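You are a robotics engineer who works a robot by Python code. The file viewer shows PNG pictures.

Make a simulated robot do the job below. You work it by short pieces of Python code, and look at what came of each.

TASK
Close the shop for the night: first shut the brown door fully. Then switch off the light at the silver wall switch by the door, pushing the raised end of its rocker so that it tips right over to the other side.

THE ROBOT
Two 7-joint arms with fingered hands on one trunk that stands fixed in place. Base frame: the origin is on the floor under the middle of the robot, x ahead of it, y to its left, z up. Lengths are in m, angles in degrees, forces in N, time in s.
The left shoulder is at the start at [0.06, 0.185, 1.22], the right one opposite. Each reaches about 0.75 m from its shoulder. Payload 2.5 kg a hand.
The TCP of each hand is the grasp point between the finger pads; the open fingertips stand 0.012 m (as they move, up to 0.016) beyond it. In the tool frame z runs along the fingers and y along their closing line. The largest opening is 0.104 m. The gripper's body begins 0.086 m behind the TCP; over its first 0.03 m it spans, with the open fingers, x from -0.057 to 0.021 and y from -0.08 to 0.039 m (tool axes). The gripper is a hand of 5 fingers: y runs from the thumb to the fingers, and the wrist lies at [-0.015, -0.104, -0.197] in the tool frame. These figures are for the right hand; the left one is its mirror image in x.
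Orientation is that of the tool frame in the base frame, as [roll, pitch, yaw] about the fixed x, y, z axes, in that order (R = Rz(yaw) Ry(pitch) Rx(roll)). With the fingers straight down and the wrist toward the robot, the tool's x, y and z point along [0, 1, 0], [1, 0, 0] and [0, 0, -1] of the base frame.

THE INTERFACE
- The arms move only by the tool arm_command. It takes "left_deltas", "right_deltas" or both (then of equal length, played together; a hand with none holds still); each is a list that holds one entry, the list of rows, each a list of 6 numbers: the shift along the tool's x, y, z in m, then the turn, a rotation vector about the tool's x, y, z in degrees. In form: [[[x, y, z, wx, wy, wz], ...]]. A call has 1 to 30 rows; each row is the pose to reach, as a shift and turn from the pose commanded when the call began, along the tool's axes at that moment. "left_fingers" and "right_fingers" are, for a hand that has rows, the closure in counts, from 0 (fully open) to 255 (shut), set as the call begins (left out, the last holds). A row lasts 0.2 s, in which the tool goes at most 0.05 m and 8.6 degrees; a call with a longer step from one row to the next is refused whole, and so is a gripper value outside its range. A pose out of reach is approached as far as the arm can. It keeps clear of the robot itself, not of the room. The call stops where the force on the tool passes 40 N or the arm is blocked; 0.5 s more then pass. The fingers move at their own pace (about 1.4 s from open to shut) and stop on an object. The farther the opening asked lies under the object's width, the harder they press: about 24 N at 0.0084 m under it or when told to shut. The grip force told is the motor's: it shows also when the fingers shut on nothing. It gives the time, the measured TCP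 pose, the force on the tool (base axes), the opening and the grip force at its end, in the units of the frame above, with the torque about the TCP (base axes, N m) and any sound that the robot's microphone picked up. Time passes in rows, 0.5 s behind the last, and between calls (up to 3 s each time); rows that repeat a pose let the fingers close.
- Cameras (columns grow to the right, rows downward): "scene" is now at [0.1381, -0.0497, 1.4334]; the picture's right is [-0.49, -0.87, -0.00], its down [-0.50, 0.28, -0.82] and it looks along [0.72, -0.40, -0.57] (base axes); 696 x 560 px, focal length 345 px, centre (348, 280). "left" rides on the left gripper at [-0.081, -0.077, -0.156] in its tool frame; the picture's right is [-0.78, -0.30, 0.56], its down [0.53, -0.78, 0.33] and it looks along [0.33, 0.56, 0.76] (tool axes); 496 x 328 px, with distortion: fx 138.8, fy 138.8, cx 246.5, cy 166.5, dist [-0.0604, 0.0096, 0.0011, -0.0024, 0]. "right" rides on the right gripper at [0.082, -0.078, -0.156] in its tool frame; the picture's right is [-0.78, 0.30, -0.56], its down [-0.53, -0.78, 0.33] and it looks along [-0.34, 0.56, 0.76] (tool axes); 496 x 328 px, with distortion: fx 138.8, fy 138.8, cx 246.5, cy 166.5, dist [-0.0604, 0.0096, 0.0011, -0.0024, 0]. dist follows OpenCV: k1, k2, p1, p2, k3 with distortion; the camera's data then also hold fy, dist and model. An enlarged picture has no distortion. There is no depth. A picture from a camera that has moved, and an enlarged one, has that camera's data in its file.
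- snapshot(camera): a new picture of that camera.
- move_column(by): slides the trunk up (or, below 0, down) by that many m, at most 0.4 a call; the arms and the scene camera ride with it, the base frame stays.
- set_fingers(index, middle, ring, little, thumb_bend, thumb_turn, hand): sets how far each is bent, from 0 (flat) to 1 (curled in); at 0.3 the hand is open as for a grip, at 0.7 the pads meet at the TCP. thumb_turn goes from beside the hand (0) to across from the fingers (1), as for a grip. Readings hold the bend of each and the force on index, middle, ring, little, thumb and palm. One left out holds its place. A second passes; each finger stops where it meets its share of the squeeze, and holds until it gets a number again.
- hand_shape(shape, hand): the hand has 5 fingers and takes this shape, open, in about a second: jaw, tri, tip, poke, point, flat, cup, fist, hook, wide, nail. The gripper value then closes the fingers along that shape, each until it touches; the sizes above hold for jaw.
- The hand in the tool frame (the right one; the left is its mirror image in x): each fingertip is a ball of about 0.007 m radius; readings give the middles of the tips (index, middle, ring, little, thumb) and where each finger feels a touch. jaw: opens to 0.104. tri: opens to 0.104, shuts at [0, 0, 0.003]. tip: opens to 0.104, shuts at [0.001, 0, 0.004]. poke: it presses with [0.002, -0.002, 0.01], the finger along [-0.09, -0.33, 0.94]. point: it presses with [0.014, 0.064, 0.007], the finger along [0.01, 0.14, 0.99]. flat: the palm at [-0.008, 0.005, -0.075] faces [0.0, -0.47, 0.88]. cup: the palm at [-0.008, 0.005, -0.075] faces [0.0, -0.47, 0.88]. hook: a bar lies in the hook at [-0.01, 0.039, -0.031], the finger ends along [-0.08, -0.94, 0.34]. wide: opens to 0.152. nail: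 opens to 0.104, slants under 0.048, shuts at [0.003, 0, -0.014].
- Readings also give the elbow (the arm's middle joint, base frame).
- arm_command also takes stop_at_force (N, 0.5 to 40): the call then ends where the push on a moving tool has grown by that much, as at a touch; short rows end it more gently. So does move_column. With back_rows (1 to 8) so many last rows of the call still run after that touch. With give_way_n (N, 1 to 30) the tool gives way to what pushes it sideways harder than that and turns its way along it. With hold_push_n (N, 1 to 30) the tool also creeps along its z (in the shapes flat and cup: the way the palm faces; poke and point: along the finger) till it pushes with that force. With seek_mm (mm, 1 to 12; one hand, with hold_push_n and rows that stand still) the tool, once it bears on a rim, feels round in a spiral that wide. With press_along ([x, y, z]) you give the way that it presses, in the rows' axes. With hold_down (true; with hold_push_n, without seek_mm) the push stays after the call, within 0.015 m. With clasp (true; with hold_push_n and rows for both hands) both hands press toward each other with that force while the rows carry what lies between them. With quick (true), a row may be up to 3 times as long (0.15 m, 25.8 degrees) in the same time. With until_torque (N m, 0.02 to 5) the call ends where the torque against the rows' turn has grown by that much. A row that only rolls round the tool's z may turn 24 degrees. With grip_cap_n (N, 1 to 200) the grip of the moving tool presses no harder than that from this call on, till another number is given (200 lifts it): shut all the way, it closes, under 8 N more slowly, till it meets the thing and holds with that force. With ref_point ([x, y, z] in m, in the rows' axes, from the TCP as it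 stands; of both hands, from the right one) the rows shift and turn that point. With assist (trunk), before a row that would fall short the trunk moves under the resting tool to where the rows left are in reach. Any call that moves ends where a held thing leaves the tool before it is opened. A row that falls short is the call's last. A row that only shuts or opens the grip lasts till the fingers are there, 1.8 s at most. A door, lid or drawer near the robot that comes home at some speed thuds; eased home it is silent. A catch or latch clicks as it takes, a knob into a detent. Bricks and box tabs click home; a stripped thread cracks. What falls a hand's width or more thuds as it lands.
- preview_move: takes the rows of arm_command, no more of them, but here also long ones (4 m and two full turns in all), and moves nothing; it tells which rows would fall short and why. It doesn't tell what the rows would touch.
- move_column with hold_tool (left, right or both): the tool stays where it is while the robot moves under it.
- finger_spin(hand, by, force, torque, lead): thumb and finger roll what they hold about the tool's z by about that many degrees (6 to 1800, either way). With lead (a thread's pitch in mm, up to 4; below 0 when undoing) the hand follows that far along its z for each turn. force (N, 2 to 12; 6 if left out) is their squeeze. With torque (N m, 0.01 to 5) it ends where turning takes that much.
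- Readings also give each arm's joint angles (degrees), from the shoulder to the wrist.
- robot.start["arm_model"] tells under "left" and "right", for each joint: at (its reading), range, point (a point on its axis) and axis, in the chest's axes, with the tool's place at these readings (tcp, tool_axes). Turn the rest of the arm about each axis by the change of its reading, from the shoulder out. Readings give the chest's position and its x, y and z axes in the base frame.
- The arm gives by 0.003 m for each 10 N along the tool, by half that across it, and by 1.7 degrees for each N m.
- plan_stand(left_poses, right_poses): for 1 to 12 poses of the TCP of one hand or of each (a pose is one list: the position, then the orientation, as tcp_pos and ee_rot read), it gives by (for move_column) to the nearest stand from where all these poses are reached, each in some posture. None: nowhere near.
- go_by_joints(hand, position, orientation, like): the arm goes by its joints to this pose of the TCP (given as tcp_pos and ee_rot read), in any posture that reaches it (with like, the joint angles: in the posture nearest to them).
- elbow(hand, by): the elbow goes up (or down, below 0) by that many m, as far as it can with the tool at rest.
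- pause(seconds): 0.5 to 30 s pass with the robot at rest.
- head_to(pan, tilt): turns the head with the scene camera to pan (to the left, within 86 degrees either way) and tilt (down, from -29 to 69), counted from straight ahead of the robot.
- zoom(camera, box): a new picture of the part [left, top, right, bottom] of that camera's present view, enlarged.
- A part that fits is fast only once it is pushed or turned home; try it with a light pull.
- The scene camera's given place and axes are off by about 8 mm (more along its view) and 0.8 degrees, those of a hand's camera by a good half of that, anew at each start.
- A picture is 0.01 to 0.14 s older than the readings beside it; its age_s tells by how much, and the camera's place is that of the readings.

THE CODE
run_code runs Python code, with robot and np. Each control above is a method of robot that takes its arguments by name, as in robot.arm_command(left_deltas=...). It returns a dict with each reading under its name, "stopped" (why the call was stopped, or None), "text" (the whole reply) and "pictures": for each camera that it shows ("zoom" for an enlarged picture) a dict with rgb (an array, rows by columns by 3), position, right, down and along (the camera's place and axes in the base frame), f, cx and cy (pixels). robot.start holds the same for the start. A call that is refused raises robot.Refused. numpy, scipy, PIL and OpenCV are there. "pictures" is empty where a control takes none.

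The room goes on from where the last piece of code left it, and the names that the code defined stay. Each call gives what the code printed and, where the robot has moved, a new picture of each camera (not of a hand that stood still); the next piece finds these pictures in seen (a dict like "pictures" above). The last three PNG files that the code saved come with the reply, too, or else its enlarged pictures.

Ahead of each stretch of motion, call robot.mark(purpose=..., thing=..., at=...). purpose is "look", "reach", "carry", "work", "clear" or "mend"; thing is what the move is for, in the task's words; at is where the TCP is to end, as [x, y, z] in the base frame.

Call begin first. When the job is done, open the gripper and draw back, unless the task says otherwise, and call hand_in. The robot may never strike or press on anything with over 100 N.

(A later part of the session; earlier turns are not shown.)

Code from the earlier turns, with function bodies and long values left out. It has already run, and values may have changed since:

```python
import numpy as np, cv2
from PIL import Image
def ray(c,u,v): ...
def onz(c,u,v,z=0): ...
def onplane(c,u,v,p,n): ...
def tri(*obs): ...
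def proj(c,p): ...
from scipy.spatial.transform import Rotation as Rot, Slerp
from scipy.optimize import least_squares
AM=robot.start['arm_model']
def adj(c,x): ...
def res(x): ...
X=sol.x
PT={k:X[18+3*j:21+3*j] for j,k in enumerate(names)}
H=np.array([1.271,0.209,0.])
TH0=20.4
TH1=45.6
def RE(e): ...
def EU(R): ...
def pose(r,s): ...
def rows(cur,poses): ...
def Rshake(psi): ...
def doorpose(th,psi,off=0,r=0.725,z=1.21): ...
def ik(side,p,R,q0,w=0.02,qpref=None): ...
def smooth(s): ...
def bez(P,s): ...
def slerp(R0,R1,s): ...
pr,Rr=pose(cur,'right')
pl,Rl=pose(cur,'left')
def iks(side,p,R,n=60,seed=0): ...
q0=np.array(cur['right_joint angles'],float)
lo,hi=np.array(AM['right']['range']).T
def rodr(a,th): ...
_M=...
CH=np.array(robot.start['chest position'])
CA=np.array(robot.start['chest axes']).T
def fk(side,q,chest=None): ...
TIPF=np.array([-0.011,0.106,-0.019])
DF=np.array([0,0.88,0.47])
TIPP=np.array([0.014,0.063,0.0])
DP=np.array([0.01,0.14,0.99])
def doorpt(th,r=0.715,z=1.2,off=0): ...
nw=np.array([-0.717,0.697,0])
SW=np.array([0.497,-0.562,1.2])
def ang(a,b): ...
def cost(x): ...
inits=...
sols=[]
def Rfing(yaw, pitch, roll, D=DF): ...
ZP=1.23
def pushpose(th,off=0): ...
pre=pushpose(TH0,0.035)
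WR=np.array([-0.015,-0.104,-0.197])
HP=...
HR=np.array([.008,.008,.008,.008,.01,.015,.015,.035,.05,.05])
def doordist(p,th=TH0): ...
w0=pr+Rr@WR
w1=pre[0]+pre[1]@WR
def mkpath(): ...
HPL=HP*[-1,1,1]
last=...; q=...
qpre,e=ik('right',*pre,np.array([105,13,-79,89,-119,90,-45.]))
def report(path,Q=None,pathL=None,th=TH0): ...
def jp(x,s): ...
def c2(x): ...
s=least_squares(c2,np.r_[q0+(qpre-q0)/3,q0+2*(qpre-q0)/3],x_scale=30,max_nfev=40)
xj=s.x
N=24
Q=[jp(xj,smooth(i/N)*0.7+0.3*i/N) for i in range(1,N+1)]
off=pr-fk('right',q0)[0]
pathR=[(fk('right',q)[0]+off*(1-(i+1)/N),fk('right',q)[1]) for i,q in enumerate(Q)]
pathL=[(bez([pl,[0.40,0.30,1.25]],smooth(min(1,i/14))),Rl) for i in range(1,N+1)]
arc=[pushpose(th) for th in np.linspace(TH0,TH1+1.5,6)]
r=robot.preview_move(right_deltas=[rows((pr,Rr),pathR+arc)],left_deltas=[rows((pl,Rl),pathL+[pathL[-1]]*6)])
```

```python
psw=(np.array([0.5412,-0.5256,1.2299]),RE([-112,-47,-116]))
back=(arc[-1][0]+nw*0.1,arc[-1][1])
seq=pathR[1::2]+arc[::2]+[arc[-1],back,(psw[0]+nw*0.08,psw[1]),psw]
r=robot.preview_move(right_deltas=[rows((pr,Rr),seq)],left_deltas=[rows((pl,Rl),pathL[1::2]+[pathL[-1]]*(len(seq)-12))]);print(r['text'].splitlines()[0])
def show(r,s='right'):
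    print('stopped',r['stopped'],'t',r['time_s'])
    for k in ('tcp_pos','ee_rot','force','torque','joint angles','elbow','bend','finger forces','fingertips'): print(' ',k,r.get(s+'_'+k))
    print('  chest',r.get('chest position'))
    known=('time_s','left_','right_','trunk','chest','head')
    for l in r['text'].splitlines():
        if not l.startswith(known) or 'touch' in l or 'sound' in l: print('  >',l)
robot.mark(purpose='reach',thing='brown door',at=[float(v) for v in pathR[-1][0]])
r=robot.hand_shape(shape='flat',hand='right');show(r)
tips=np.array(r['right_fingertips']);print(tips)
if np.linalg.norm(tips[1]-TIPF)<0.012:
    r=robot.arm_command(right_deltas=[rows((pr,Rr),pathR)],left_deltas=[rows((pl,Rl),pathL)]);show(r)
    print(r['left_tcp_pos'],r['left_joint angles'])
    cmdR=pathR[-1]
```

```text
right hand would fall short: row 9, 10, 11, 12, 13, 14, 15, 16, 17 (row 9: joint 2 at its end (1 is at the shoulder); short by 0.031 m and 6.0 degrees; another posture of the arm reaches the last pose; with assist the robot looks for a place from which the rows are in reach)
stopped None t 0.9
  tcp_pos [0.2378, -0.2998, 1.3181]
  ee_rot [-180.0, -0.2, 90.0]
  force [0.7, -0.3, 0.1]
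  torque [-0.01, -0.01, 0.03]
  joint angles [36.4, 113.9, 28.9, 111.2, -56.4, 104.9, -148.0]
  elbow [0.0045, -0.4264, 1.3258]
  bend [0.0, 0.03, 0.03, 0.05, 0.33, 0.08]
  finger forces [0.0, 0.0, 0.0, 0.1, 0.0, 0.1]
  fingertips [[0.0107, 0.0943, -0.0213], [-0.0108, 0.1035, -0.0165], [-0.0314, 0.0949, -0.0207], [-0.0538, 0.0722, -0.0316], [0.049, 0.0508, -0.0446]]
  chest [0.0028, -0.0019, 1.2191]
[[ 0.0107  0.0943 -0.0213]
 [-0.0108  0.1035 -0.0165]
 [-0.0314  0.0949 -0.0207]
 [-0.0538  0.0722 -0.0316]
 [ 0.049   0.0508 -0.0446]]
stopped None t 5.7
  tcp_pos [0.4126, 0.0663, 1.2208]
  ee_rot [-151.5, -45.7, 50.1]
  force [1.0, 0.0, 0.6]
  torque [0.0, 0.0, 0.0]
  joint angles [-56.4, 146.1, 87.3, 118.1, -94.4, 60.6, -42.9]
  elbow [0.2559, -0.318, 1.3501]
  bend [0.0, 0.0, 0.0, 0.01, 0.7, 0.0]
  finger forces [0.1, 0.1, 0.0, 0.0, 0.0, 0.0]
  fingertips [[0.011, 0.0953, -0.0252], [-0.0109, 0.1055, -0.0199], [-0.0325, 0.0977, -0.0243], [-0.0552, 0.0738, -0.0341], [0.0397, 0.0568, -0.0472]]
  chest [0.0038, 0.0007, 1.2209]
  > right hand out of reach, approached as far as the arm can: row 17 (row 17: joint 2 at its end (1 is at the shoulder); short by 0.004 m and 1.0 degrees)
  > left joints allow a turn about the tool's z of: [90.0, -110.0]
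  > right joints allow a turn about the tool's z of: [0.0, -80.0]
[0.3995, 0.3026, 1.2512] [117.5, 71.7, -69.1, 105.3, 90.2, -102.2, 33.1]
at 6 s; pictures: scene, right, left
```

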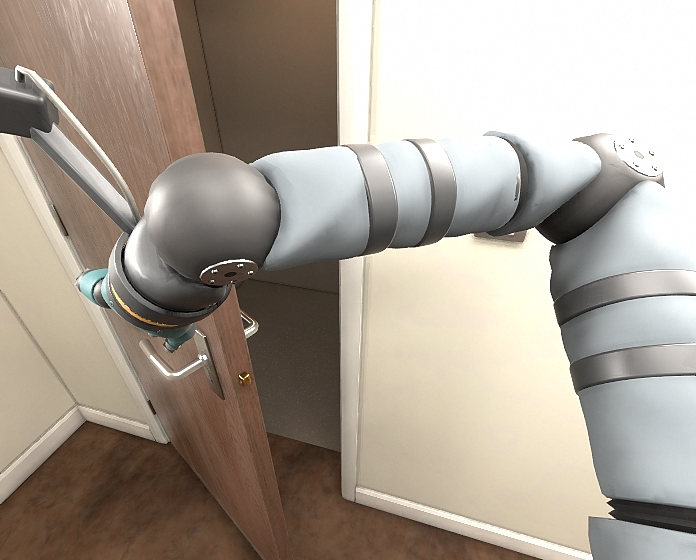

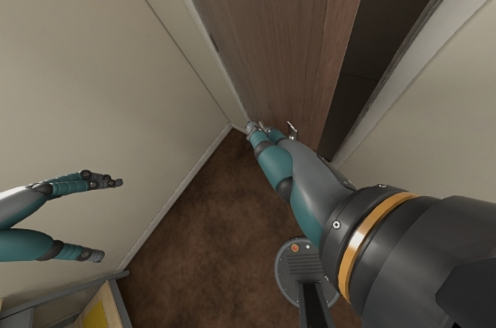

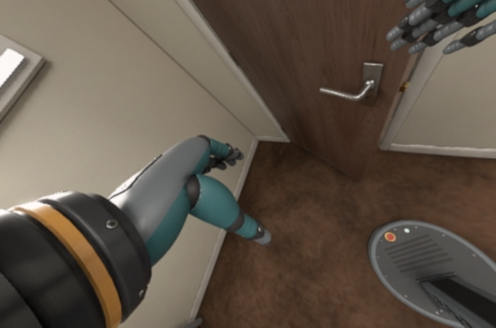

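```python
S1=dict(seen); cur=r
TIPF=np.array([-0.0109,0.1055,-0.0199])
HP[:5]=[TIPF,[0.011,0.0953,-0.0252],[-0.0325,0.0977,-0.0243],[-0.0552,0.0738,-0.0341],[0.0397,0.0568,-0.0472]]
qn=np.array(cur['right_joint angles'],float); CH=np.array(cur['chest position']); CA=np.array(cur['chest axes']).T
print(fk('right',qn)[0],cur['right_tcp_pos'])
THS=[TH0,27,33.5,40,TH1+1]; RS=[0.735,0.732,0.728,0.724,0.72]
def cost(x):
    Q=x[:42].reshape(6,7); z=x[42]; r=[]; prev=qn
    for k,q in enumerate(Q):
        p,R,P=fk('right',q)
        if k<5:
            c,nn=doorpt(THS[k],r=RS[k],z=z); r+=list((p+R@TIPF-c)*300)
            r.append(max(0,ang(R@DF,-nn)-[58,48,38,28,18][k])*0.25)
            r.append(max(0,0.75-R[2,0])*10)
        else:
            r+=list((p+R@TIPP-SW)*300); r.append(max(0,ang(R@DP,-nw)-20)*0.3)
        m=np.array([7,7,20,20,20,20,20])
        r+=list(np.maximum(0,q-(hi-m))*0.5)+list(np.maximum(0,(lo+m)-q)*0.5)
        r.append(max(0,40-q[3])*0.1)
        r+=list((q-prev)*0.02); prev=q
    r.append(max(0,1.17-z)*100);r.append(max(0,z-1.36)*100)
    return np.array(r)
I=[[-58,140,87,105,-119,70,-29]]*2+[[-58,140,80,88,-125,60,-24]]*2+[[-58,140,66,60,-125,40,-21],[-50,120,60,80,-120,80,10]]
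s=least_squares(cost,np.r_[np.ravel(I),1.25],x_scale=np.r_[np.ones(42)*30,0.1],max_nfev=80)
print('cost',s.cost,'z',s.x[42]); QK=s.x[:42].reshape(6,7)
for q in QK:
    p,R,P=fk('right',q); d=R@DF
    print(np.round(q),'tcp',p,'x',np.round(R[:,0],2),'yaw %.0f pitch %.0f'%(np.degrees(np.arctan2(d[1],d[0])),-np.degrees(np.arcsin(d[2]))),'elbow',np.round(P[3],2),'wr',np.round(P[5],2))
zl=robot.zoom(camera='left', box=[300,0,470,130])['pictures']['zoom']
zr=robot.zoom(camera='right', box=[220,60,380,170])['pictures']['zoom']
for nm,z in (('z1',zl),('z2',zr)):
    Image.fromarray(z['rgb']).resize((992,648),Image.LANCZOS).save(nm+'.png')
```

```text
[0.4093 0.067  1.2209] [0.4126, 0.0663, 1.2208]
cost 5.464492513731065 z 1.3225367796873233
[ -59.  142.   86.  120. -141.   61.  -17.] tcp [0.4997 0.0309 1.3226] x [0.07 0.23 0.97] yaw -3 pitch 4 elbow [ 0.25 -0.33  1.34] wr [ 0.31 -0.08  1.35]
[ -56.  140.   80.  114. -141.   62.  -15.] tcp [ 0.5522 -0.0299  1.3258] x [0.13 0.18 0.97] yaw -15 pitch 5 elbow [ 0.25 -0.34  1.34] wr [ 0.34 -0.1   1.35]
[ -55.  137.   73.  103. -141.   53.  -13.] tcp [ 0.6053 -0.0948  1.3349] x [0.15 0.08 0.99] yaw -20 pitch 7 elbow [ 0.24 -0.35  1.34] wr [ 0.39 -0.15  1.36]
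[ -55.  137.   66.   88. -141.   39.  -13.] tcp [ 0.6618 -0.1567  1.338 ] x [0.12 0.02 0.99] yaw -23 pitch 6 elbow [ 0.24 -0.35  1.33] wr [ 0.44 -0.2   1.35]
[ -60.  141.   59.   67. -144.   20.  -13.] tcp [ 0.7195 -0.2146  1.3308] x [0.06 0.06 1.  ] yaw -23 pitch 2 elbow [ 0.26 -0.34  1.32] wr [ 0.5  -0.26  1.33]
[ -51.  123.   50.   85. -130.   89.   14.] tcp [ 0.5347 -0.5119  1.2153] x [-0.03 -0.52  0.85] yaw -100 pitch 31 elbow [ 0.19 -0.4   1.31] wr [ 0.44 -0.33  1.3 ]
at 6 s; pictures: z1.png, z2.png
```

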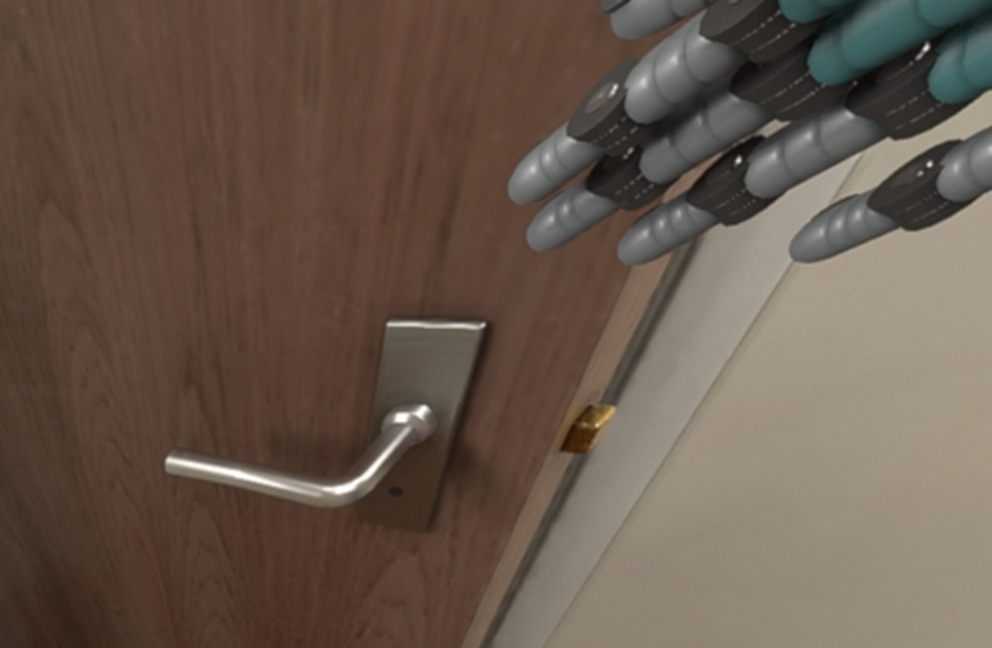

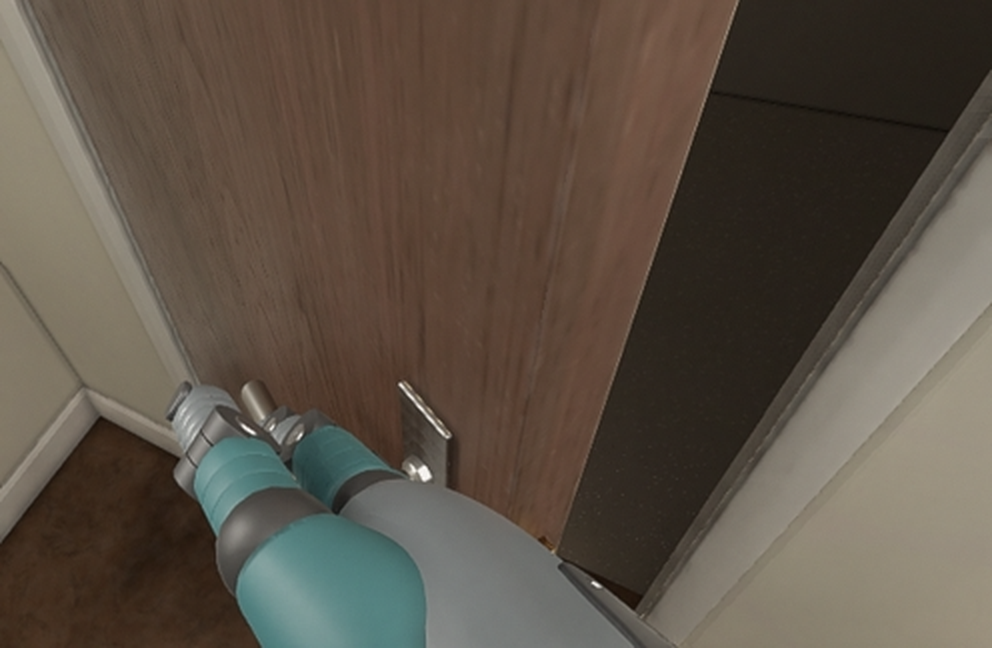

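```python
print(tri((zl,388/2,323/2),(zr,402/2,383/2)),PT['plate_tl'])
print(tri((zl,486/2,323/2),(zr,449/2,435/2)),PT['plate_tr'])
print(tri((zl,168/2,462/2),(zr,252/2,388/2)),PT['htip'])
a=np.radians(TH0);u0=np.array([np.cos(a),np.sin(a),0]);n0=np.array([-u0[1],u0[0],0])
for pic,uv in ((zr,(737/2,0)),(zr,(553/2,560/2)),(zl,(465/2,647/2)),(zl,(600/2,340/2))):
    p=onplane(pic,*uv,H,n0);print('edge',p,np.linalg.norm((p-H)[:2]))
ZP=1.30
def pushpose(th,off=0):
    yaw=np.interp(th,[TH0,27,33.5,40,TH1+1],[-4,-14,-20,-24,-26]); s=np.clip((th-TH0)/(TH1-TH0),0,1)
    R=Rfing(yaw,10-2*s,14-8*s); c,nn=doorpt(th,r=0.73-0.01*s,z=ZP,off=off)
    return c-R@TIPF,R
pr,Rr=pose(cur,'right'); L1=pose(cur,'left')
pre=pushpose(TH0,0.012)
t0=pr+Rr@TIPF; t1=pre[0]+pre[1]@TIPF
print(t0,t1)
N=10
app=[]
for i in range(1,N+1):
    s=smooth(i/N)*0.6+0.4*i/N; R=slerp(Rr,pre[1],s); tt=bez([t0,t1+n0*0.06,t1],s); app.append((tt-R@TIPF,R))
arc=[pushpose(th) for th in np.linspace(TH0,TH1+1.5,20)]
q=qn.copy();Q=[]
for p,R in app+arc:
    q,e=ik('right',p,R,q);Q.append(np.r_[q,e*10])
report(app+arc,Q,[L1])
for sq in (app+arc,app[1::2]+arc[::3]+arc[-1:]):
    r=robot.preview_move(right_deltas=[rows((pr,Rr),sq)]);print(r['text'].splitlines()[0])
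```

```text
(array([ 0.5962, -0.0249,  1.099 ]), [0.001763583219410499, 0.0017635832194102027]) [ 0.607  -0.034   1.0807]
(array([ 0.5592, -0.0374,  1.1023]), [0.0003799192221892292, 0.000379919222189475]) [ 0.5693 -0.0479  1.0817]
(array([0.6742, 0.0499, 1.0312]), [0.002699357413051665, 0.002699357413051483]) [0.6794 0.0442 1.0177]
edge [ 0.5137 -0.0726  1.2878] 0.8080004621070376
edge [ 0.5123 -0.0732  1.0509] 0.809463164347964
edge [ 0.5306 -0.0664  0.8248] 0.7899382726995923
edge [ 0.5321 -0.0658  1.0799] 0.7883682313023016
[0.5012 0.0129 1.1901] [ 0.5802 -0.0276  1.3   ]
1 [-56. 147.  87. 116. -95.  60. -43.   0.] [0.419 0.069 1.231] door 0.073 wall 0.404 left 0.146 head 0.130 step 0.000 0.0
2 [-57. 147.  90. 115. -98.  62. -42.   2.] [0.429 0.072 1.246] door 0.070 wall 0.398 left 0.146 head 0.128 step 0.018 2.9
3 [ -56.  147.   90.  114. -101.   61.  -40.    5.] [0.44  0.074 1.263] door 0.066 wall 0.390 left 0.148 head 0.127 step 0.020 3.6
4 [ -56.  147.   90.  113. -104.   61.  -38.    8.] [0.452 0.075 1.278] door 0.061 wall 0.381 left 0.151 head 0.127 step 0.020 4.1
5 [ -56.  147.   90.  113. -109.   61.  -35.    9.] [0.464 0.074 1.291] door 0.055 wall 0.371 left 0.156 head 0.128 step 0.018 4.3
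6 [ -57.  147.   90.  113. -114.   61.  -31.    8.] [0.475 0.07  1.301] door 0.046 wall 0.359 left 0.161 head 0.130 step 0.015 4.3
7 [ -58.  147.   90.  114. -120.   62.  -28.    6.] [0.485 0.064 1.307] door 0.036 wall 0.348 left 0.167 head 0.133 step 0.013 4.1
8 [ -59.  147.   90.  115. -126.   63.  -24.    2.] [0.493 0.057 1.309] door 0.026 wall 0.337 left 0.172 head 0.136 step 0.011 3.6
9 [ -60.  147.   89.  116. -130.   64.  -21.    0.] [0.498 0.051 1.31 ] door 0.018 wall 0.328 left 0.177 head 0.140 step 0.009 2.9
10 [ -61.  146.   89.  117. -134.   64.  -19.    0.] [0.502 0.046 1.309] door 0.011 wall 0.322 left 0.181 head 0.143 step 0.006 1.9
11 [ -61.  144.   89.  117. -133.   62.  -21.    0.] [0.506 0.035 1.309] door -0.001 wall 0.312 left 0.193 head 0.148 step 0.012 0.0
12 [ -61.  143.   88.  116. -134.   63.  -20.    0.] [0.516 0.021 1.309] door -0.008 wall 0.295 left 0.204 head 0.154 step 0.017 2.3
13 [ -62.  142.   88.  116. -135.   63.  -20.    0.] [0.526 0.007 1.31 ] door -0.008 wall 0.279 left 0.215 head 0.161 step 0.017 2.3
14 [ -62.  141.   87.  115. -136.   63.  -20.    0.] [ 0.536 -0.006  1.31 ] door -0.010 wall 0.262 left 0.226 head 0.169 step 0.017 2.3
15 [ -62.  140.   87.  113. -137.   64.  -20.    0.] [ 0.548 -0.02   1.31 ] door -0.010 wall 0.245 left 0.237 head 0.178 step 0.017 2.2
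16 [ -63.  139.   86.  112. -138.   63.  -20.    0.] [ 0.559 -0.033  1.311] door -0.002 wall 0.228 left 0.248 head 0.188 step 0.018 2.0
17 [ -63.  138.   86.  110. -138.   62.  -21.    0.] [ 0.57  -0.047  1.311] door 0.002 wall 0.211 left 0.262 head 0.198 step 0.018 1.4
18 [ -64.  137.   86.  108. -139.   61.  -21.    0.] [ 0.581 -0.061  1.311] door 0.015 wall 0.194 left 0.272 head 0.210 step 0.018 1.4
19 [ -65.  136.   85.  106. -139.   59.  -22.    0.] [ 0.592 -0.075  1.312] door 0.030 wall 0.176 left 0.282 head 0.222 step 0.018 1.4
20 [ -65.  136.   85.  104. -140.   58.  -22.    0.] [ 0.604 -0.089  1.312] door 0.031 wall 0.159 left 0.293 head 0.234 step 0.018 1.4
21 [ -66.  135.   85.  101. -140.   56.  -23.    0.] [ 0.616 -0.102  1.313] door 0.027 wall 0.142 left 0.305 head 0.247 step 0.018 1.2
22 [ -66.  135.   84.   98. -140.   54.  -24.    0.] [ 0.628 -0.116  1.313] door 0.027 wall 0.124 left 0.317 head 0.261 step 0.018 1.0
23 [ -66.  135.   83.   95. -140.   51.  -24.    0.] [ 0.641 -0.129  1.313] door 0.030 wall 0.106 left 0.330 head 0.275 step 0.018 1.0
24 [ -66.  136.   82.   92. -140.   49.  -25.    0.] [ 0.653 -0.142  1.314] door 0.035 wall 0.089 left 0.342 head 0.290 step 0.018 1.0
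25 [ -66.  136.   80.   88. -140.   46.  -25.    0.] [ 0.666 -0.155  1.314] door 0.043 wall 0.071 left 0.355 head 0.305 step 0.018 1.0
26 [ -66.  137.   79.   84. -139.   43.  -26.    0.] [ 0.679 -0.168  1.314] door 0.054 wall 0.053 left 0.369 head 0.320 step 0.018 0.7
27 [ -66.  138.   78.   79. -138.   40.  -27.    0.] [ 0.692 -0.18   1.315] door 0.066 wall 0.036 left 0.383 head 0.336 step 0.018 0.7
28 [ -66.  139.   76.   74. -136.   36.  -29.    0.] [ 0.705 -0.192  1.315] door 0.079 wall 0.018 left 0.397 head 0.352 step 0.018 0.7
29 [ -66.  141.   74.   68. -133.   32.  -30.    0.] [ 0.718 -0.204  1.315] door 0.092 wall 0.000 left 0.411 head 0.368 step 0.018 0.6
30 [ -66.  143.   71.   62. -128.   28.  -34.    0.] [ 0.732 -0.216  1.315] door 0.103 wall -0.017 left 0.426 head 0.384 step 0.018 0.3
right hand would fall short: row 2, 3, 4, 5, 6, 7, 8, 9 (row 2: joint 2 at its end (1 is at the shoulder); short by 0.018 m and 3.0 degrees; another posture of the arm reaches the last pose; with assist the robot looks for a place from which the rows are in reach)
right hand would fall short: row 1, 2, 3, 4 (row 1: joint 2 at its end (1 is at the shoulder); short by 0.02 m and 3.0 degrees; another posture of the arm reaches the last pose; with assist the robot looks for a place from which the rows are in reach)
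at 6 s; pictures: scene
```

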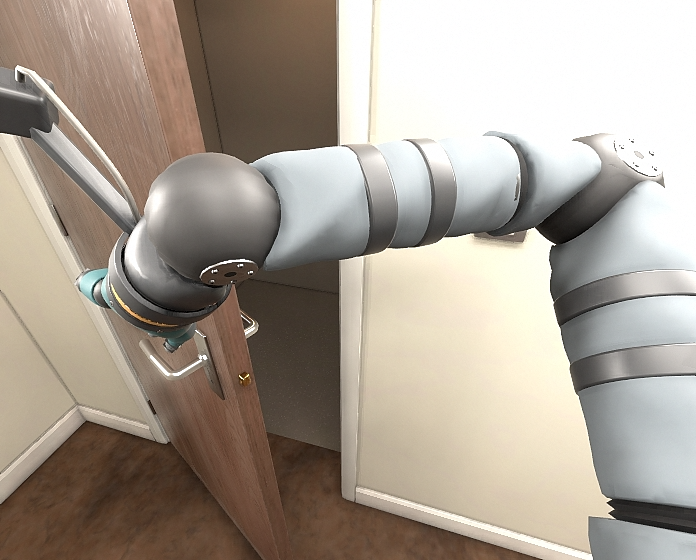

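```python
def pushpose(th,off=0):
    yaw=np.interp(th,[18.5,TH0,27,33.5,40,TH1+1],[1,-2,-13,-19,-23,-25]); s=np.clip((th-TH0)/(TH1-TH0),0,1)
    R=Rfing(yaw,10-2*s,14-8*s); c,nn=doorpt(th,r=0.73-0.01*s,z=ZP,off=off)
    return c-R@TIPF,R
THa=18.5
pre=pushpose(THa)
w0=pr+Rr@WR; w1=pre[0]+pre[1]@WR; print(w0,w1)
N=8;app=[]
for i in range(1,N+1):
    s=smooth(i/N)*0.6+0.4*i/N; R=slerp(Rr,pre[1],s); w=bez([w0,(w0+w1)/2+[0,-0.012,0],w1],s); app.append((w-R@WR,R))
# speed profile along the arc: gentle at first touch and at the end
v=np.r_[0.5,0.6,0.6,0.7,0.9,1.1,1.2,np.ones(11)*1.3,1.2,1.0,0.8,0.6,0.45,0.35]
ths=THa+np.cumsum(v)/v.sum()*(42.5-THa); print(ths)
arc=[pushpose(th) for th in ths]
q=qn.copy();Q=[]
for p,R in app+arc[:4]:
    q,e=ik('right',p,R,q);Q.append(np.r_[q,e*10])
report(app+arc[:4],Q,[L1])
for sq in (app+arc[:22],app[1::2]+arc[::3]+[pushpose(TH1),pushpose(TH1+2)]):
    r=robot.preview_move(right_deltas=[rows((pr,Rr),sq)]);print(r['text'].splitlines()[0])
```

```text
[ 0.3056 -0.0657  1.3656] [ 0.3151 -0.0774  1.3564]
[18.9938 19.5864 20.179  20.8704 21.7593 22.8457 24.0309 25.3148 26.5988
 27.8827 29.1667 30.4506 31.7346 33.0185 34.3025 35.5864 36.8704 38.1543
 39.3395 40.3272 41.1173 41.7099 42.1543 42.5   ]
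1 [-57. 145.  87. 118. -97.  59. -43.   0.] [0.42  0.065 1.226] door 0.069 wall 0.400 left 0.151 head 0.132 step 0.000 0.0
2 [ -57.  145.   87.  118. -101.   58.  -40.    0.] [0.431 0.063 1.235] door 0.060 wall 0.390 left 0.157 head 0.134 step 0.015 3.7
3 [ -57.  144.   87.  118. -106.   57.  -37.    0.] [0.444 0.06  1.247] door 0.052 wall 0.378 left 0.164 head 0.137 step 0.018 4.6
4 [ -57.  143.   87.  118. -112.   57.  -33.    0.] [0.458 0.057 1.261] door 0.044 wall 0.365 left 0.171 head 0.139 step 0.019 5.0
5 [ -58.  143.   87.  118. -118.   56.  -30.    0.] [0.47  0.055 1.276] door 0.036 wall 0.354 left 0.177 head 0.141 step 0.019 5.0
6 [ -59.  143.   87.  118. -124.   57.  -26.    0.] [0.48  0.053 1.29 ] door 0.030 wall 0.344 left 0.182 head 0.143 step 0.017 4.6
7 [ -59.  143.   87.  118. -129.   57.  -23.    0.] [0.488 0.051 1.301] door 0.025 wall 0.337 left 0.185 head 0.144 step 0.014 3.7
8 [ -60.  144.   88.  118. -132.   58.  -21.    0.] [0.492 0.05  1.309] door 0.022 wall 0.333 left 0.187 head 0.145 step 0.009 2.4
9 [ -60.  143.   87.  118. -132.   58.  -21.    0.] [0.495 0.046 1.309] door 0.016 wall 0.328 left 0.190 head 0.146 step 0.006 0.8
10 [ -60.  143.   87.  118. -132.   58.  -21.    0.] [0.498 0.04  1.309] door 0.009 wall 0.321 left 0.194 head 0.148 step 0.007 0.9
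11 [ -60.  142.   87.  117. -132.   58.  -21.    0.] [0.502 0.034 1.309] door 0.001 wall 0.314 left 0.198 head 0.150 step 0.007 0.9
12 [ -60.  142.   87.  117. -132.   59.  -21.    0.] [0.507 0.027 1.309] door -0.007 wall 0.306 left 0.203 head 0.153 step 0.008 1.2
every row is in reach
every row is in reach
at 6 s; pictures: scene
```

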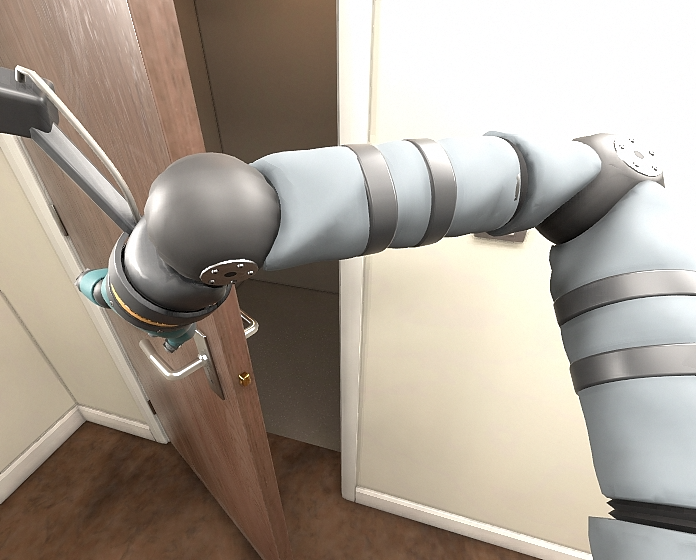

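```python
import re,ast
def prev_tips(r,s='right'):
    for l in r['text'].splitlines():
        if l.startswith(s+' fingertips at the last pose'): return np.array(ast.literal_eval(l.split(': ',1)[1]))
r=robot.preview_move(right_deltas=[rows((pr,Rr),app)])
err=prev_tips(r)[1]-(app[-1][0]+app[-1][1]@TIPF);print('err',err)
assert np.linalg.norm(err)<0.004
robot.mark(purpose='reach',thing='brown door',at=[float(v) for v in app[-1][0]])
r=robot.arm_command(right_deltas=[rows((pr,Rr),app)]);show(r);print(app[-1][0],EU(app[-1][1]))
pv=robot.preview_move(right_deltas=[rows(app[-1],arc)]);print(pv['text'].splitlines()[0])
if r['stopped'] is None and np.linalg.norm(np.array(r['right_tcp_pos'])-app[-1][0])<0.005 and pv['text'].startswith('every'):
    robot.mark(purpose='work',thing='brown door',at=[float(v) for v in arc[-1][0]])
    r=robot.arm_command(right_deltas=[rows(app[-1],arc)]);show(r);print(arc[-1][0],EU(arc[-1][1]))
    cmdR=arc[-1]
cur=r
```

```text
err [-0.0005  0.001  -0.001 ]
stopped None t 7.7
  tcp_pos [0.4912, 0.0518, 1.3079]
  ee_rot [-171.7, -72.7, 56.1]
  force [0.3, -0.3, 0.1]
  torque [0.0, -0.01, -0.01]
  joint angles [-52.0, 144.4, 79.5, 118.2, -130.9, 53.2, -16.0]
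  elbow [0.2441, -0.3253, 1.3602]
  bend [0.0, 0.0, 0.0, 0.01, 0.7, 0.0]
  finger forces [0.0, 0.0, 0.1, 0.0, 0.1, 0.1]
  fingertips [[0.011, 0.0953, -0.0252], [-0.0109, 0.1055, -0.0199], [-0.0325, 0.0977, -0.0243], [-0.0552, 0.0738, -0.0341], [0.0397, 0.0568, -0.0472]]
  chest [0.0039, 0.0009, 1.2205]
  > right joints allow a turn about the tool's z of: [10.0, -30.0]
[0.4919 0.0504 1.3089] [-172.0195  -72.8536   56.1441]
every row is in reach
stopped None t 13.5
  tcp_pos [0.6867, -0.1772, 1.3129]
  ee_rot [-157.2, -79.0, 16.1]
  force [-0.5, -0.2, -0.1]
  torque [-0.03, -0.03, -0.01]
  joint angles [-56.6, 138.7, 63.5, 81.9, -136.0, 35.1, -19.2]
  elbow [0.244, -0.353, 1.3323]
  bend [0.0, 0.0, 0.0, 0.01, 0.7, 0.0]
  finger forces [0.0, 0.0, 0.0, 0.0, 0.1, 0.0]
  fingertips [[0.011, 0.0953, -0.0252], [-0.0109, 0.1055, -0.0199], [-0.0324, 0.0962, -0.0239], [-0.0552, 0.0738, -0.0341], [0.0397, 0.0568, -0.0472]]
  chest [0.0039, -0.0005, 1.2216]
  > right joints allow a turn about the tool's z of: [40.0, -20.0]
[ 0.6865 -0.1776  1.3146] [-158.104   -79.2094   16.7442]
at 14 s; pictures: scene, right
```

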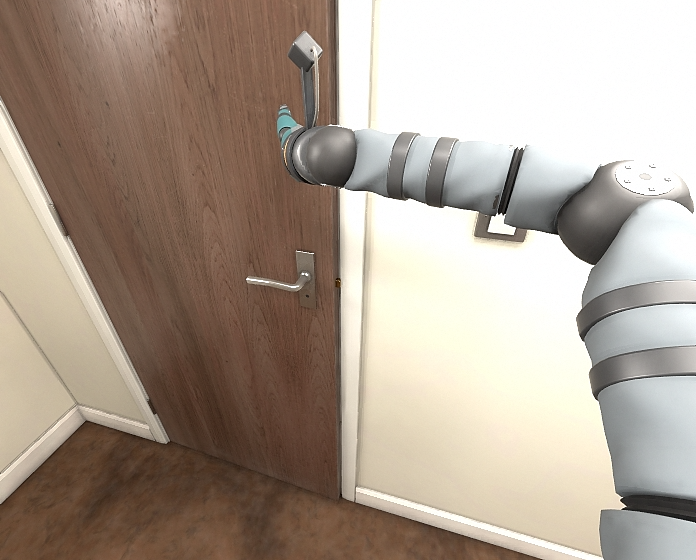

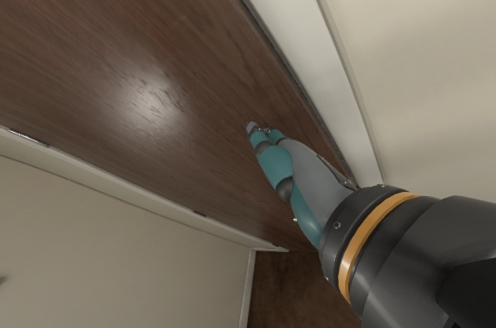

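```python
S2=dict(seen)
za=robot.zoom(camera='scene', box=[285,240,385,320])['pictures']['zoom']
zb=robot.zoom(camera='scene', box=[290,440,390,520])['pictures']['zoom']
zr=robot.zoom(camera='right', box=[230,70,390,180])['pictures']['zoom']
Image.fromarray(za['rgb']).save('z1.png');Image.fromarray(zb['rgb']).save('z2.png');Image.fromarray(zr['rgb']).resize((992,648),Image.LANCZOS).save('z3.png')
print(cur['text'])
```

```text
time_s: 13.5
left_tcp_pos: [0.3997, 0.3023, 1.2513]
left_ee_rot: [-179.8, 0.0, 90.0]
left_force: [-0.7, 0.3, 0.1]
left_torque: [0.04, -0.01, 0.01]
left_finger_gap: 0.1034
left_gripper_force: 0.1
left_shape: jaw
left_bend: [0.3, 0.3, 0.3, 0.3, 0.3, 0.97]
left_finger forces: [0.0, 0.0, 0.1, 0.0, 0.0, 0.0]
left_fingertips: [[-0.006, 0.0578, 0.0031], [0.011, 0.0591, 0.0041], [0.0277, 0.0596, 0.0], [0.0433, 0.0568, -0.0193], [-0.0005, -0.0596, 0.0018]]
left_joint angles: [120.2, 72.1, -72.3, 105.4, 90.9, -101.3, 33.0]
left_elbow: [0.1454, 0.4362, 1.2754]
right_tcp_pos: [0.6867, -0.1772, 1.3129]
right_ee_rot: [-157.2, -79.0, 16.1]
right_force: [-0.5, -0.2, -0.1]
right_torque: [-0.03, -0.03, -0.01]
right_finger_gap: 0.096
right_gripper_force: 0.0
right_shape: flat
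right_bend: [0.0, 0.0, 0.0, 0.01, 0.7, 0.0]
right_finger forces: [0.0, 0.0, 0.0, 0.0, 0.1, 0.0]
right_fingertips: [[0.011, 0.0953, -0.0252], [-0.0109, 0.1055, -0.0199], [-0.0324, 0.0962, -0.0239], [-0.0552, 0.0738, -0.0341], [0.0397, 0.0568, -0.0472]]
right_joint angles: [-56.6, 138.7, 63.5, 81.9, -136.0, 35.1, -19.2]
right_elbow: [0.244, -0.353, 1.3323]
right joints allow a turn about the tool's z of: [40.0, -20.0]
trunk travel left (down, up): [-0.775, 0.075]
chest position: [0.0039, -0.0005, 1.2216]
chest axes: [[1.0, 0.0, -0.0037], [0.0, 1.0, -0.0005], [0.0037, 0.0005, 1.0]]
head pan, tilt: [-29.2, 34.4]
at 14 s; pictures: z1.png, z2.png, z3.png
```

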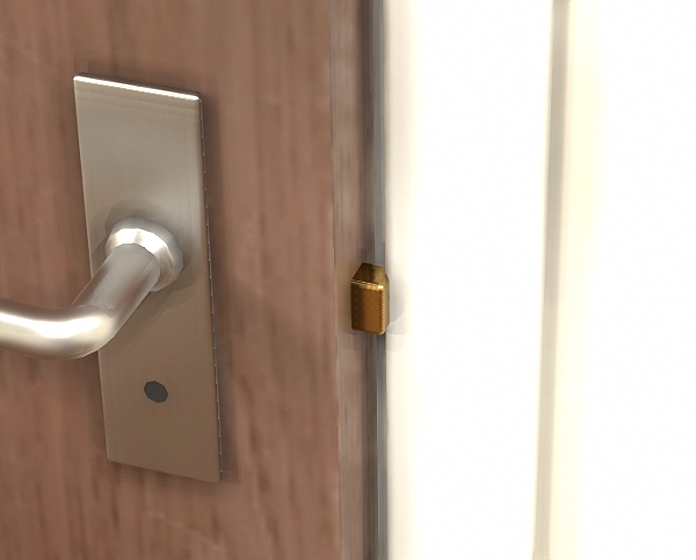

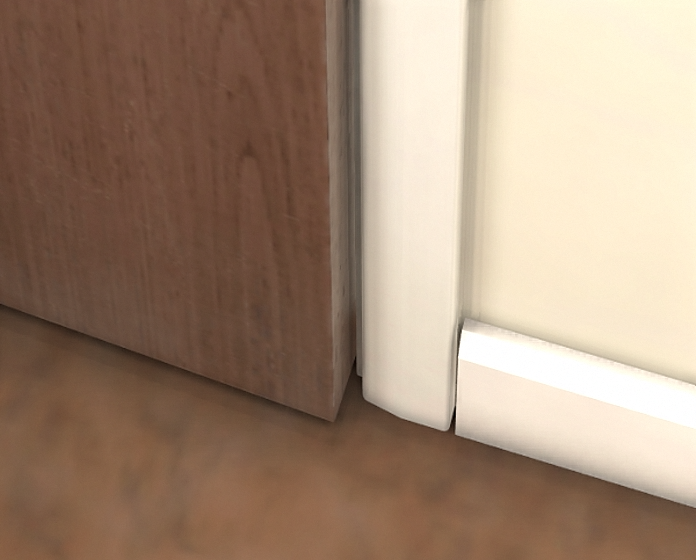

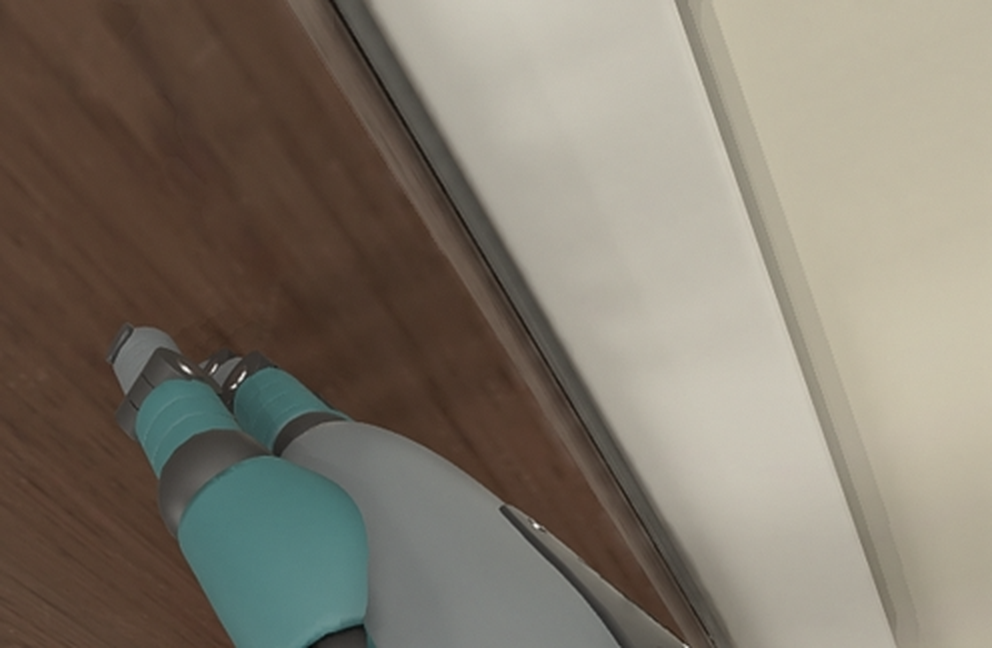

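```python
cb=adj(zb,X[:6]);dc=onz(cb,333,421,0.008);jl=onz(cb,360,377)
print('door corner',dc,'lining',jl,'to go',(dc-jl)@nw)
fin=[pushpose(th) for th in np.linspace(42.5,47.5,17)[1:]]
pv=robot.preview_move(right_deltas=[rows(cmdR,fin)]);print(pv['text'].splitlines()[0])
assert pv['text'].startswith('every')
robot.mark(purpose='work',thing='brown door',at=[float(v) for v in pushpose(TH1)[0]])
r=robot.arm_command(right_deltas=[rows(cmdR,fin)],stop_at_force=18);show(r);cur=r
p,R=pose(r,'right');tip=p+R@np.array(r['right_fingertips'][1]);d=H-tip
print('tip',tip,'angle',np.degrees(np.arctan2(d[1],d[0]))+np.degrees(0.007/0.72))
za=robot.zoom(camera='scene', box=[285,240,385,320])['pictures']['zoom']
zb=robot.zoom(camera='scene', box=[290,440,390,520])['pictures']['zoom']
zr=robot.zoom(camera='right', box=[230,70,390,180])['pictures']['zoom']
Image.fromarray(za['rgb']).save('z1.png');Image.fromarray(zb['rgb']).save('z2.png');Image.fromarray(zr['rgb']).resize((992,648),Image.LANCZOS).save('z3.png')
```

```text
door corner [ 0.6984 -0.3247  0.008 ] lining [ 0.7141 -0.3499  0.    ] to go 0.02884539330777193
every row is in reach
stopped stopped in row 9 (right hand): the force on the tool changed by as much as was asked; the commanded pose now lies on the row's line, as far along as the tool got t 15.8
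  tcp_pos [0.7017, -0.1855, 1.3165]
  ee_rot [-154.0, -79.4, 11.4]
  force [-7.1, 8.3, -1.6]
  torque [0.2, 0.15, -0.3]
  joint angles [-57.8, 141.2, 62.5, 75.3, -133.8, 32.4, -20.4]
  elbow [0.2538, -0.34, 1.3314]
  bend [0.0, 0.02, 0.0, 0.0, 0.7, 0.0]
  finger forces [0.0, 11.3, 0.0, 0.0, 0.1, 0.0]
  fingertips [[0.011, 0.0953, -0.0252], [-0.0116, 0.1026, -0.0154], [-0.0324, 0.0962, -0.0239], [-0.0552, 0.0749, -0.0349], [0.0397, 0.0568, -0.0472]]
  chest [0.0016, 0.0031, 1.2206]
  > right_touch: [-, [-0.0064, 0.1106, -0.0139], -, -, -]
  > right joints allow a turn about the tool's z of: [30.0, -10.0]
  > stopped in row 9 (right hand): the force on the tool changed by as much as was asked; the commanded pose now lies on the row's line, as far along as the tool got
tip [ 0.7492 -0.2769  1.2994] angle 43.514326343291074
at 16 s; pictures: scene, right, z1.png, z2.png, z3.png
```

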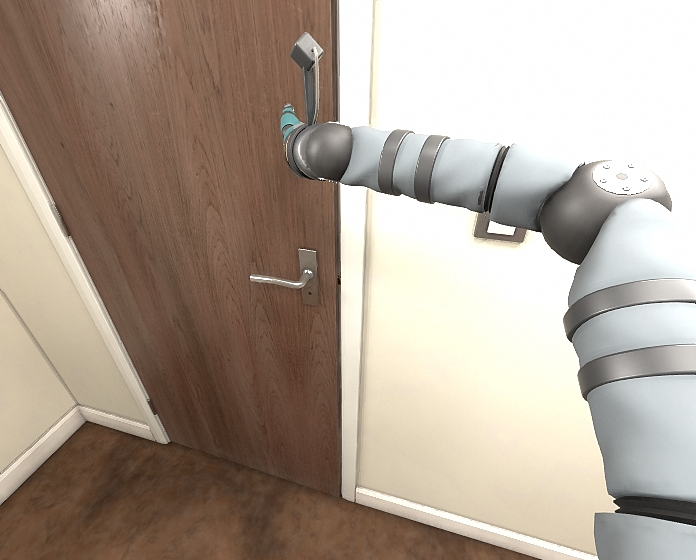

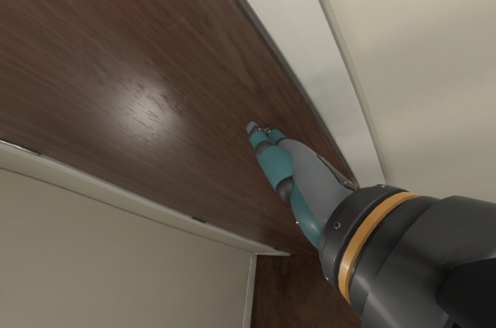

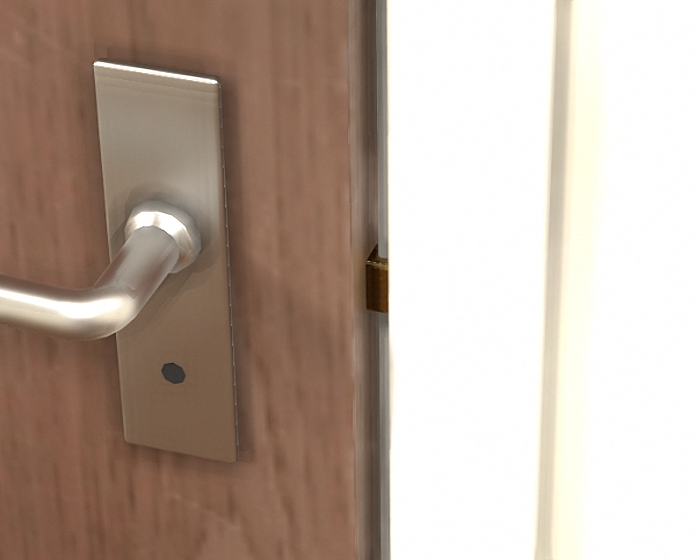

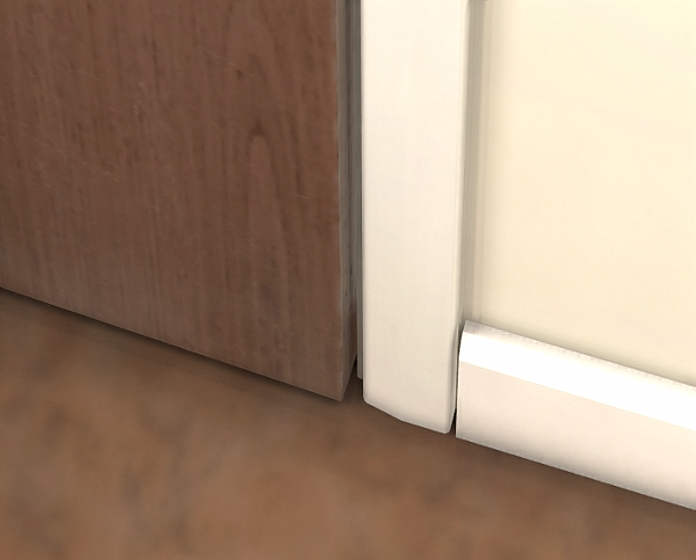

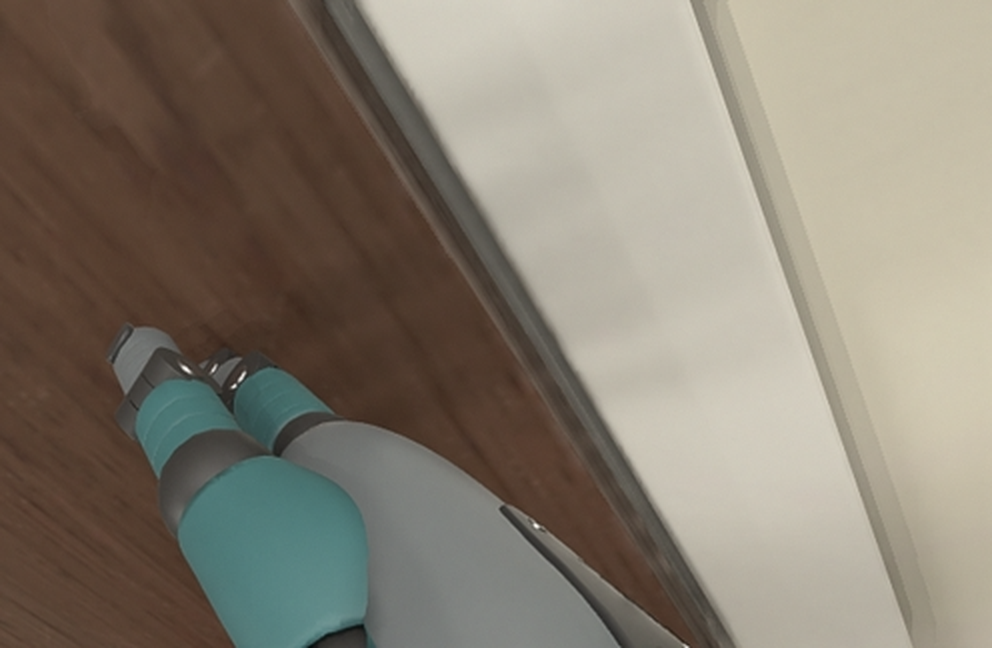

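```python
cb=adj(zb,X[:6]);dc=onz(cb,342,401,0.008);jl=onz(cb,360,379)
print('door corner',dc,'lining',jl,'to go',(dc-jl)@nw)
def cmd_pose(r,s='right'):
    # the pose now commanded, from the preview's fingertips at a null row
    pv=robot.preview_move(**{s+'_deltas':[[[0,0,0,0,0,0]]]})
    return prev_tips(pv,s)
p,R=pose(cur,'right');ft=np.array(cur['right_fingertips'])
print(cmd_pose(cur)-(p+ft@R.T))
Rc=pushpose(44.5)[1]
dv=np.array([np.cos(np.radians(-30)),np.sin(np.radians(-30)),-0.05])
rw=[[float(v) for v in np.r_[Rc.T@(dv*0.004*i),0,0,0]] for i in range(1,12)]
pv=robot.preview_move(right_deltas=[rw]);print(pv['text'].splitlines()[0])
assert pv['text'].startswith('every')
robot.mark(purpose='work',thing='brown door',at=[float(v) for v in p+dv*0.02])
r=robot.arm_command(right_deltas=[rw],stop_at_force=22);show(r);cur=r
p,R=pose(r,'right');tip=p+R@np.array(r['right_fingertips'][1]);d=H-tip
print('tip',tip,'angle',np.degrees(np.arctan2(d[1],d[0]))+np.degrees(0.007/0.72))
def looks():
    global za,zb,zr
    za=robot.zoom(camera='scene', box=[285,240,385,320])['pictures']['zoom']
    zb=robot.zoom(camera='scene', box=[290,440,390,520])['pictures']['zoom']
    zr=robot.zoom(camera='right', box=[230,70,390,180])['pictures']['zoom']
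    Image.fromarray(za['rgb']).save('z1.png');Image.fromarray(zb['rgb']).save('z2.png');Image.fromarray(zr['rgb']).resize((992,648),Image.LANCZOS).save('z3.png')
looks()
```

```text
door corner [ 0.7062 -0.334   0.008 ] lining [ 0.7145 -0.3497  0.    ] to go 0.016943171515191265
[[ 0.0028 -0.0078 -0.0018]
 [ 0.0038 -0.0071 -0.0014]
 [ 0.003  -0.0073 -0.0018]
 [ 0.0035 -0.0078 -0.002 ]
 [ 0.0028 -0.0072 -0.0017]]
every row is in reach
stopped stopped in row 7 (right hand): the force on the tool changed by as much as was asked; the commanded pose now lies on the row's line, as far along as the tool got t 17.7
  tcp_pos [0.71, -0.1844, 1.3174]
  ee_rot [-148.8, -79.2, 4.4]
  force [-11.6, 8.2, -2.5]
  torque [0.41, 0.27, -0.73]
  joint angles [-58.6, 144.0, 62.1, 71.9, -132.8, 33.0, -19.1]
  elbow [0.2603, -0.3306, 1.3317]
  bend [0.0, 0.0, 0.0, 0.0, 0.7, 0.0]
  finger forces [0.0, 15.0, 0.1, 0.0, 0.1, 0.0]
  fingertips [[0.011, 0.0953, -0.0252], [-0.01, 0.1061, -0.0202], [-0.0324, 0.0962, -0.0239], [-0.0545, 0.076, -0.0356], [0.0397, 0.0568, -0.0472]]
  chest [0.0002, 0.0045, 1.2206]
  > right_touch: [-, [-0.0052, 0.114, -0.0187], -, -, -]
  > right joints allow a turn about the tool's z of: [20.0, -20.0]
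  > stopped in row 7 (right hand): the force on the tool changed by as much as was asked; the commanded pose now lies on the row's line, as far along as the tool got
tip [ 0.7528 -0.2826  1.3005] angle 44.04976657301933
at 18 s; pictures: scene, right, z1.png, z2.png, z3.png
```

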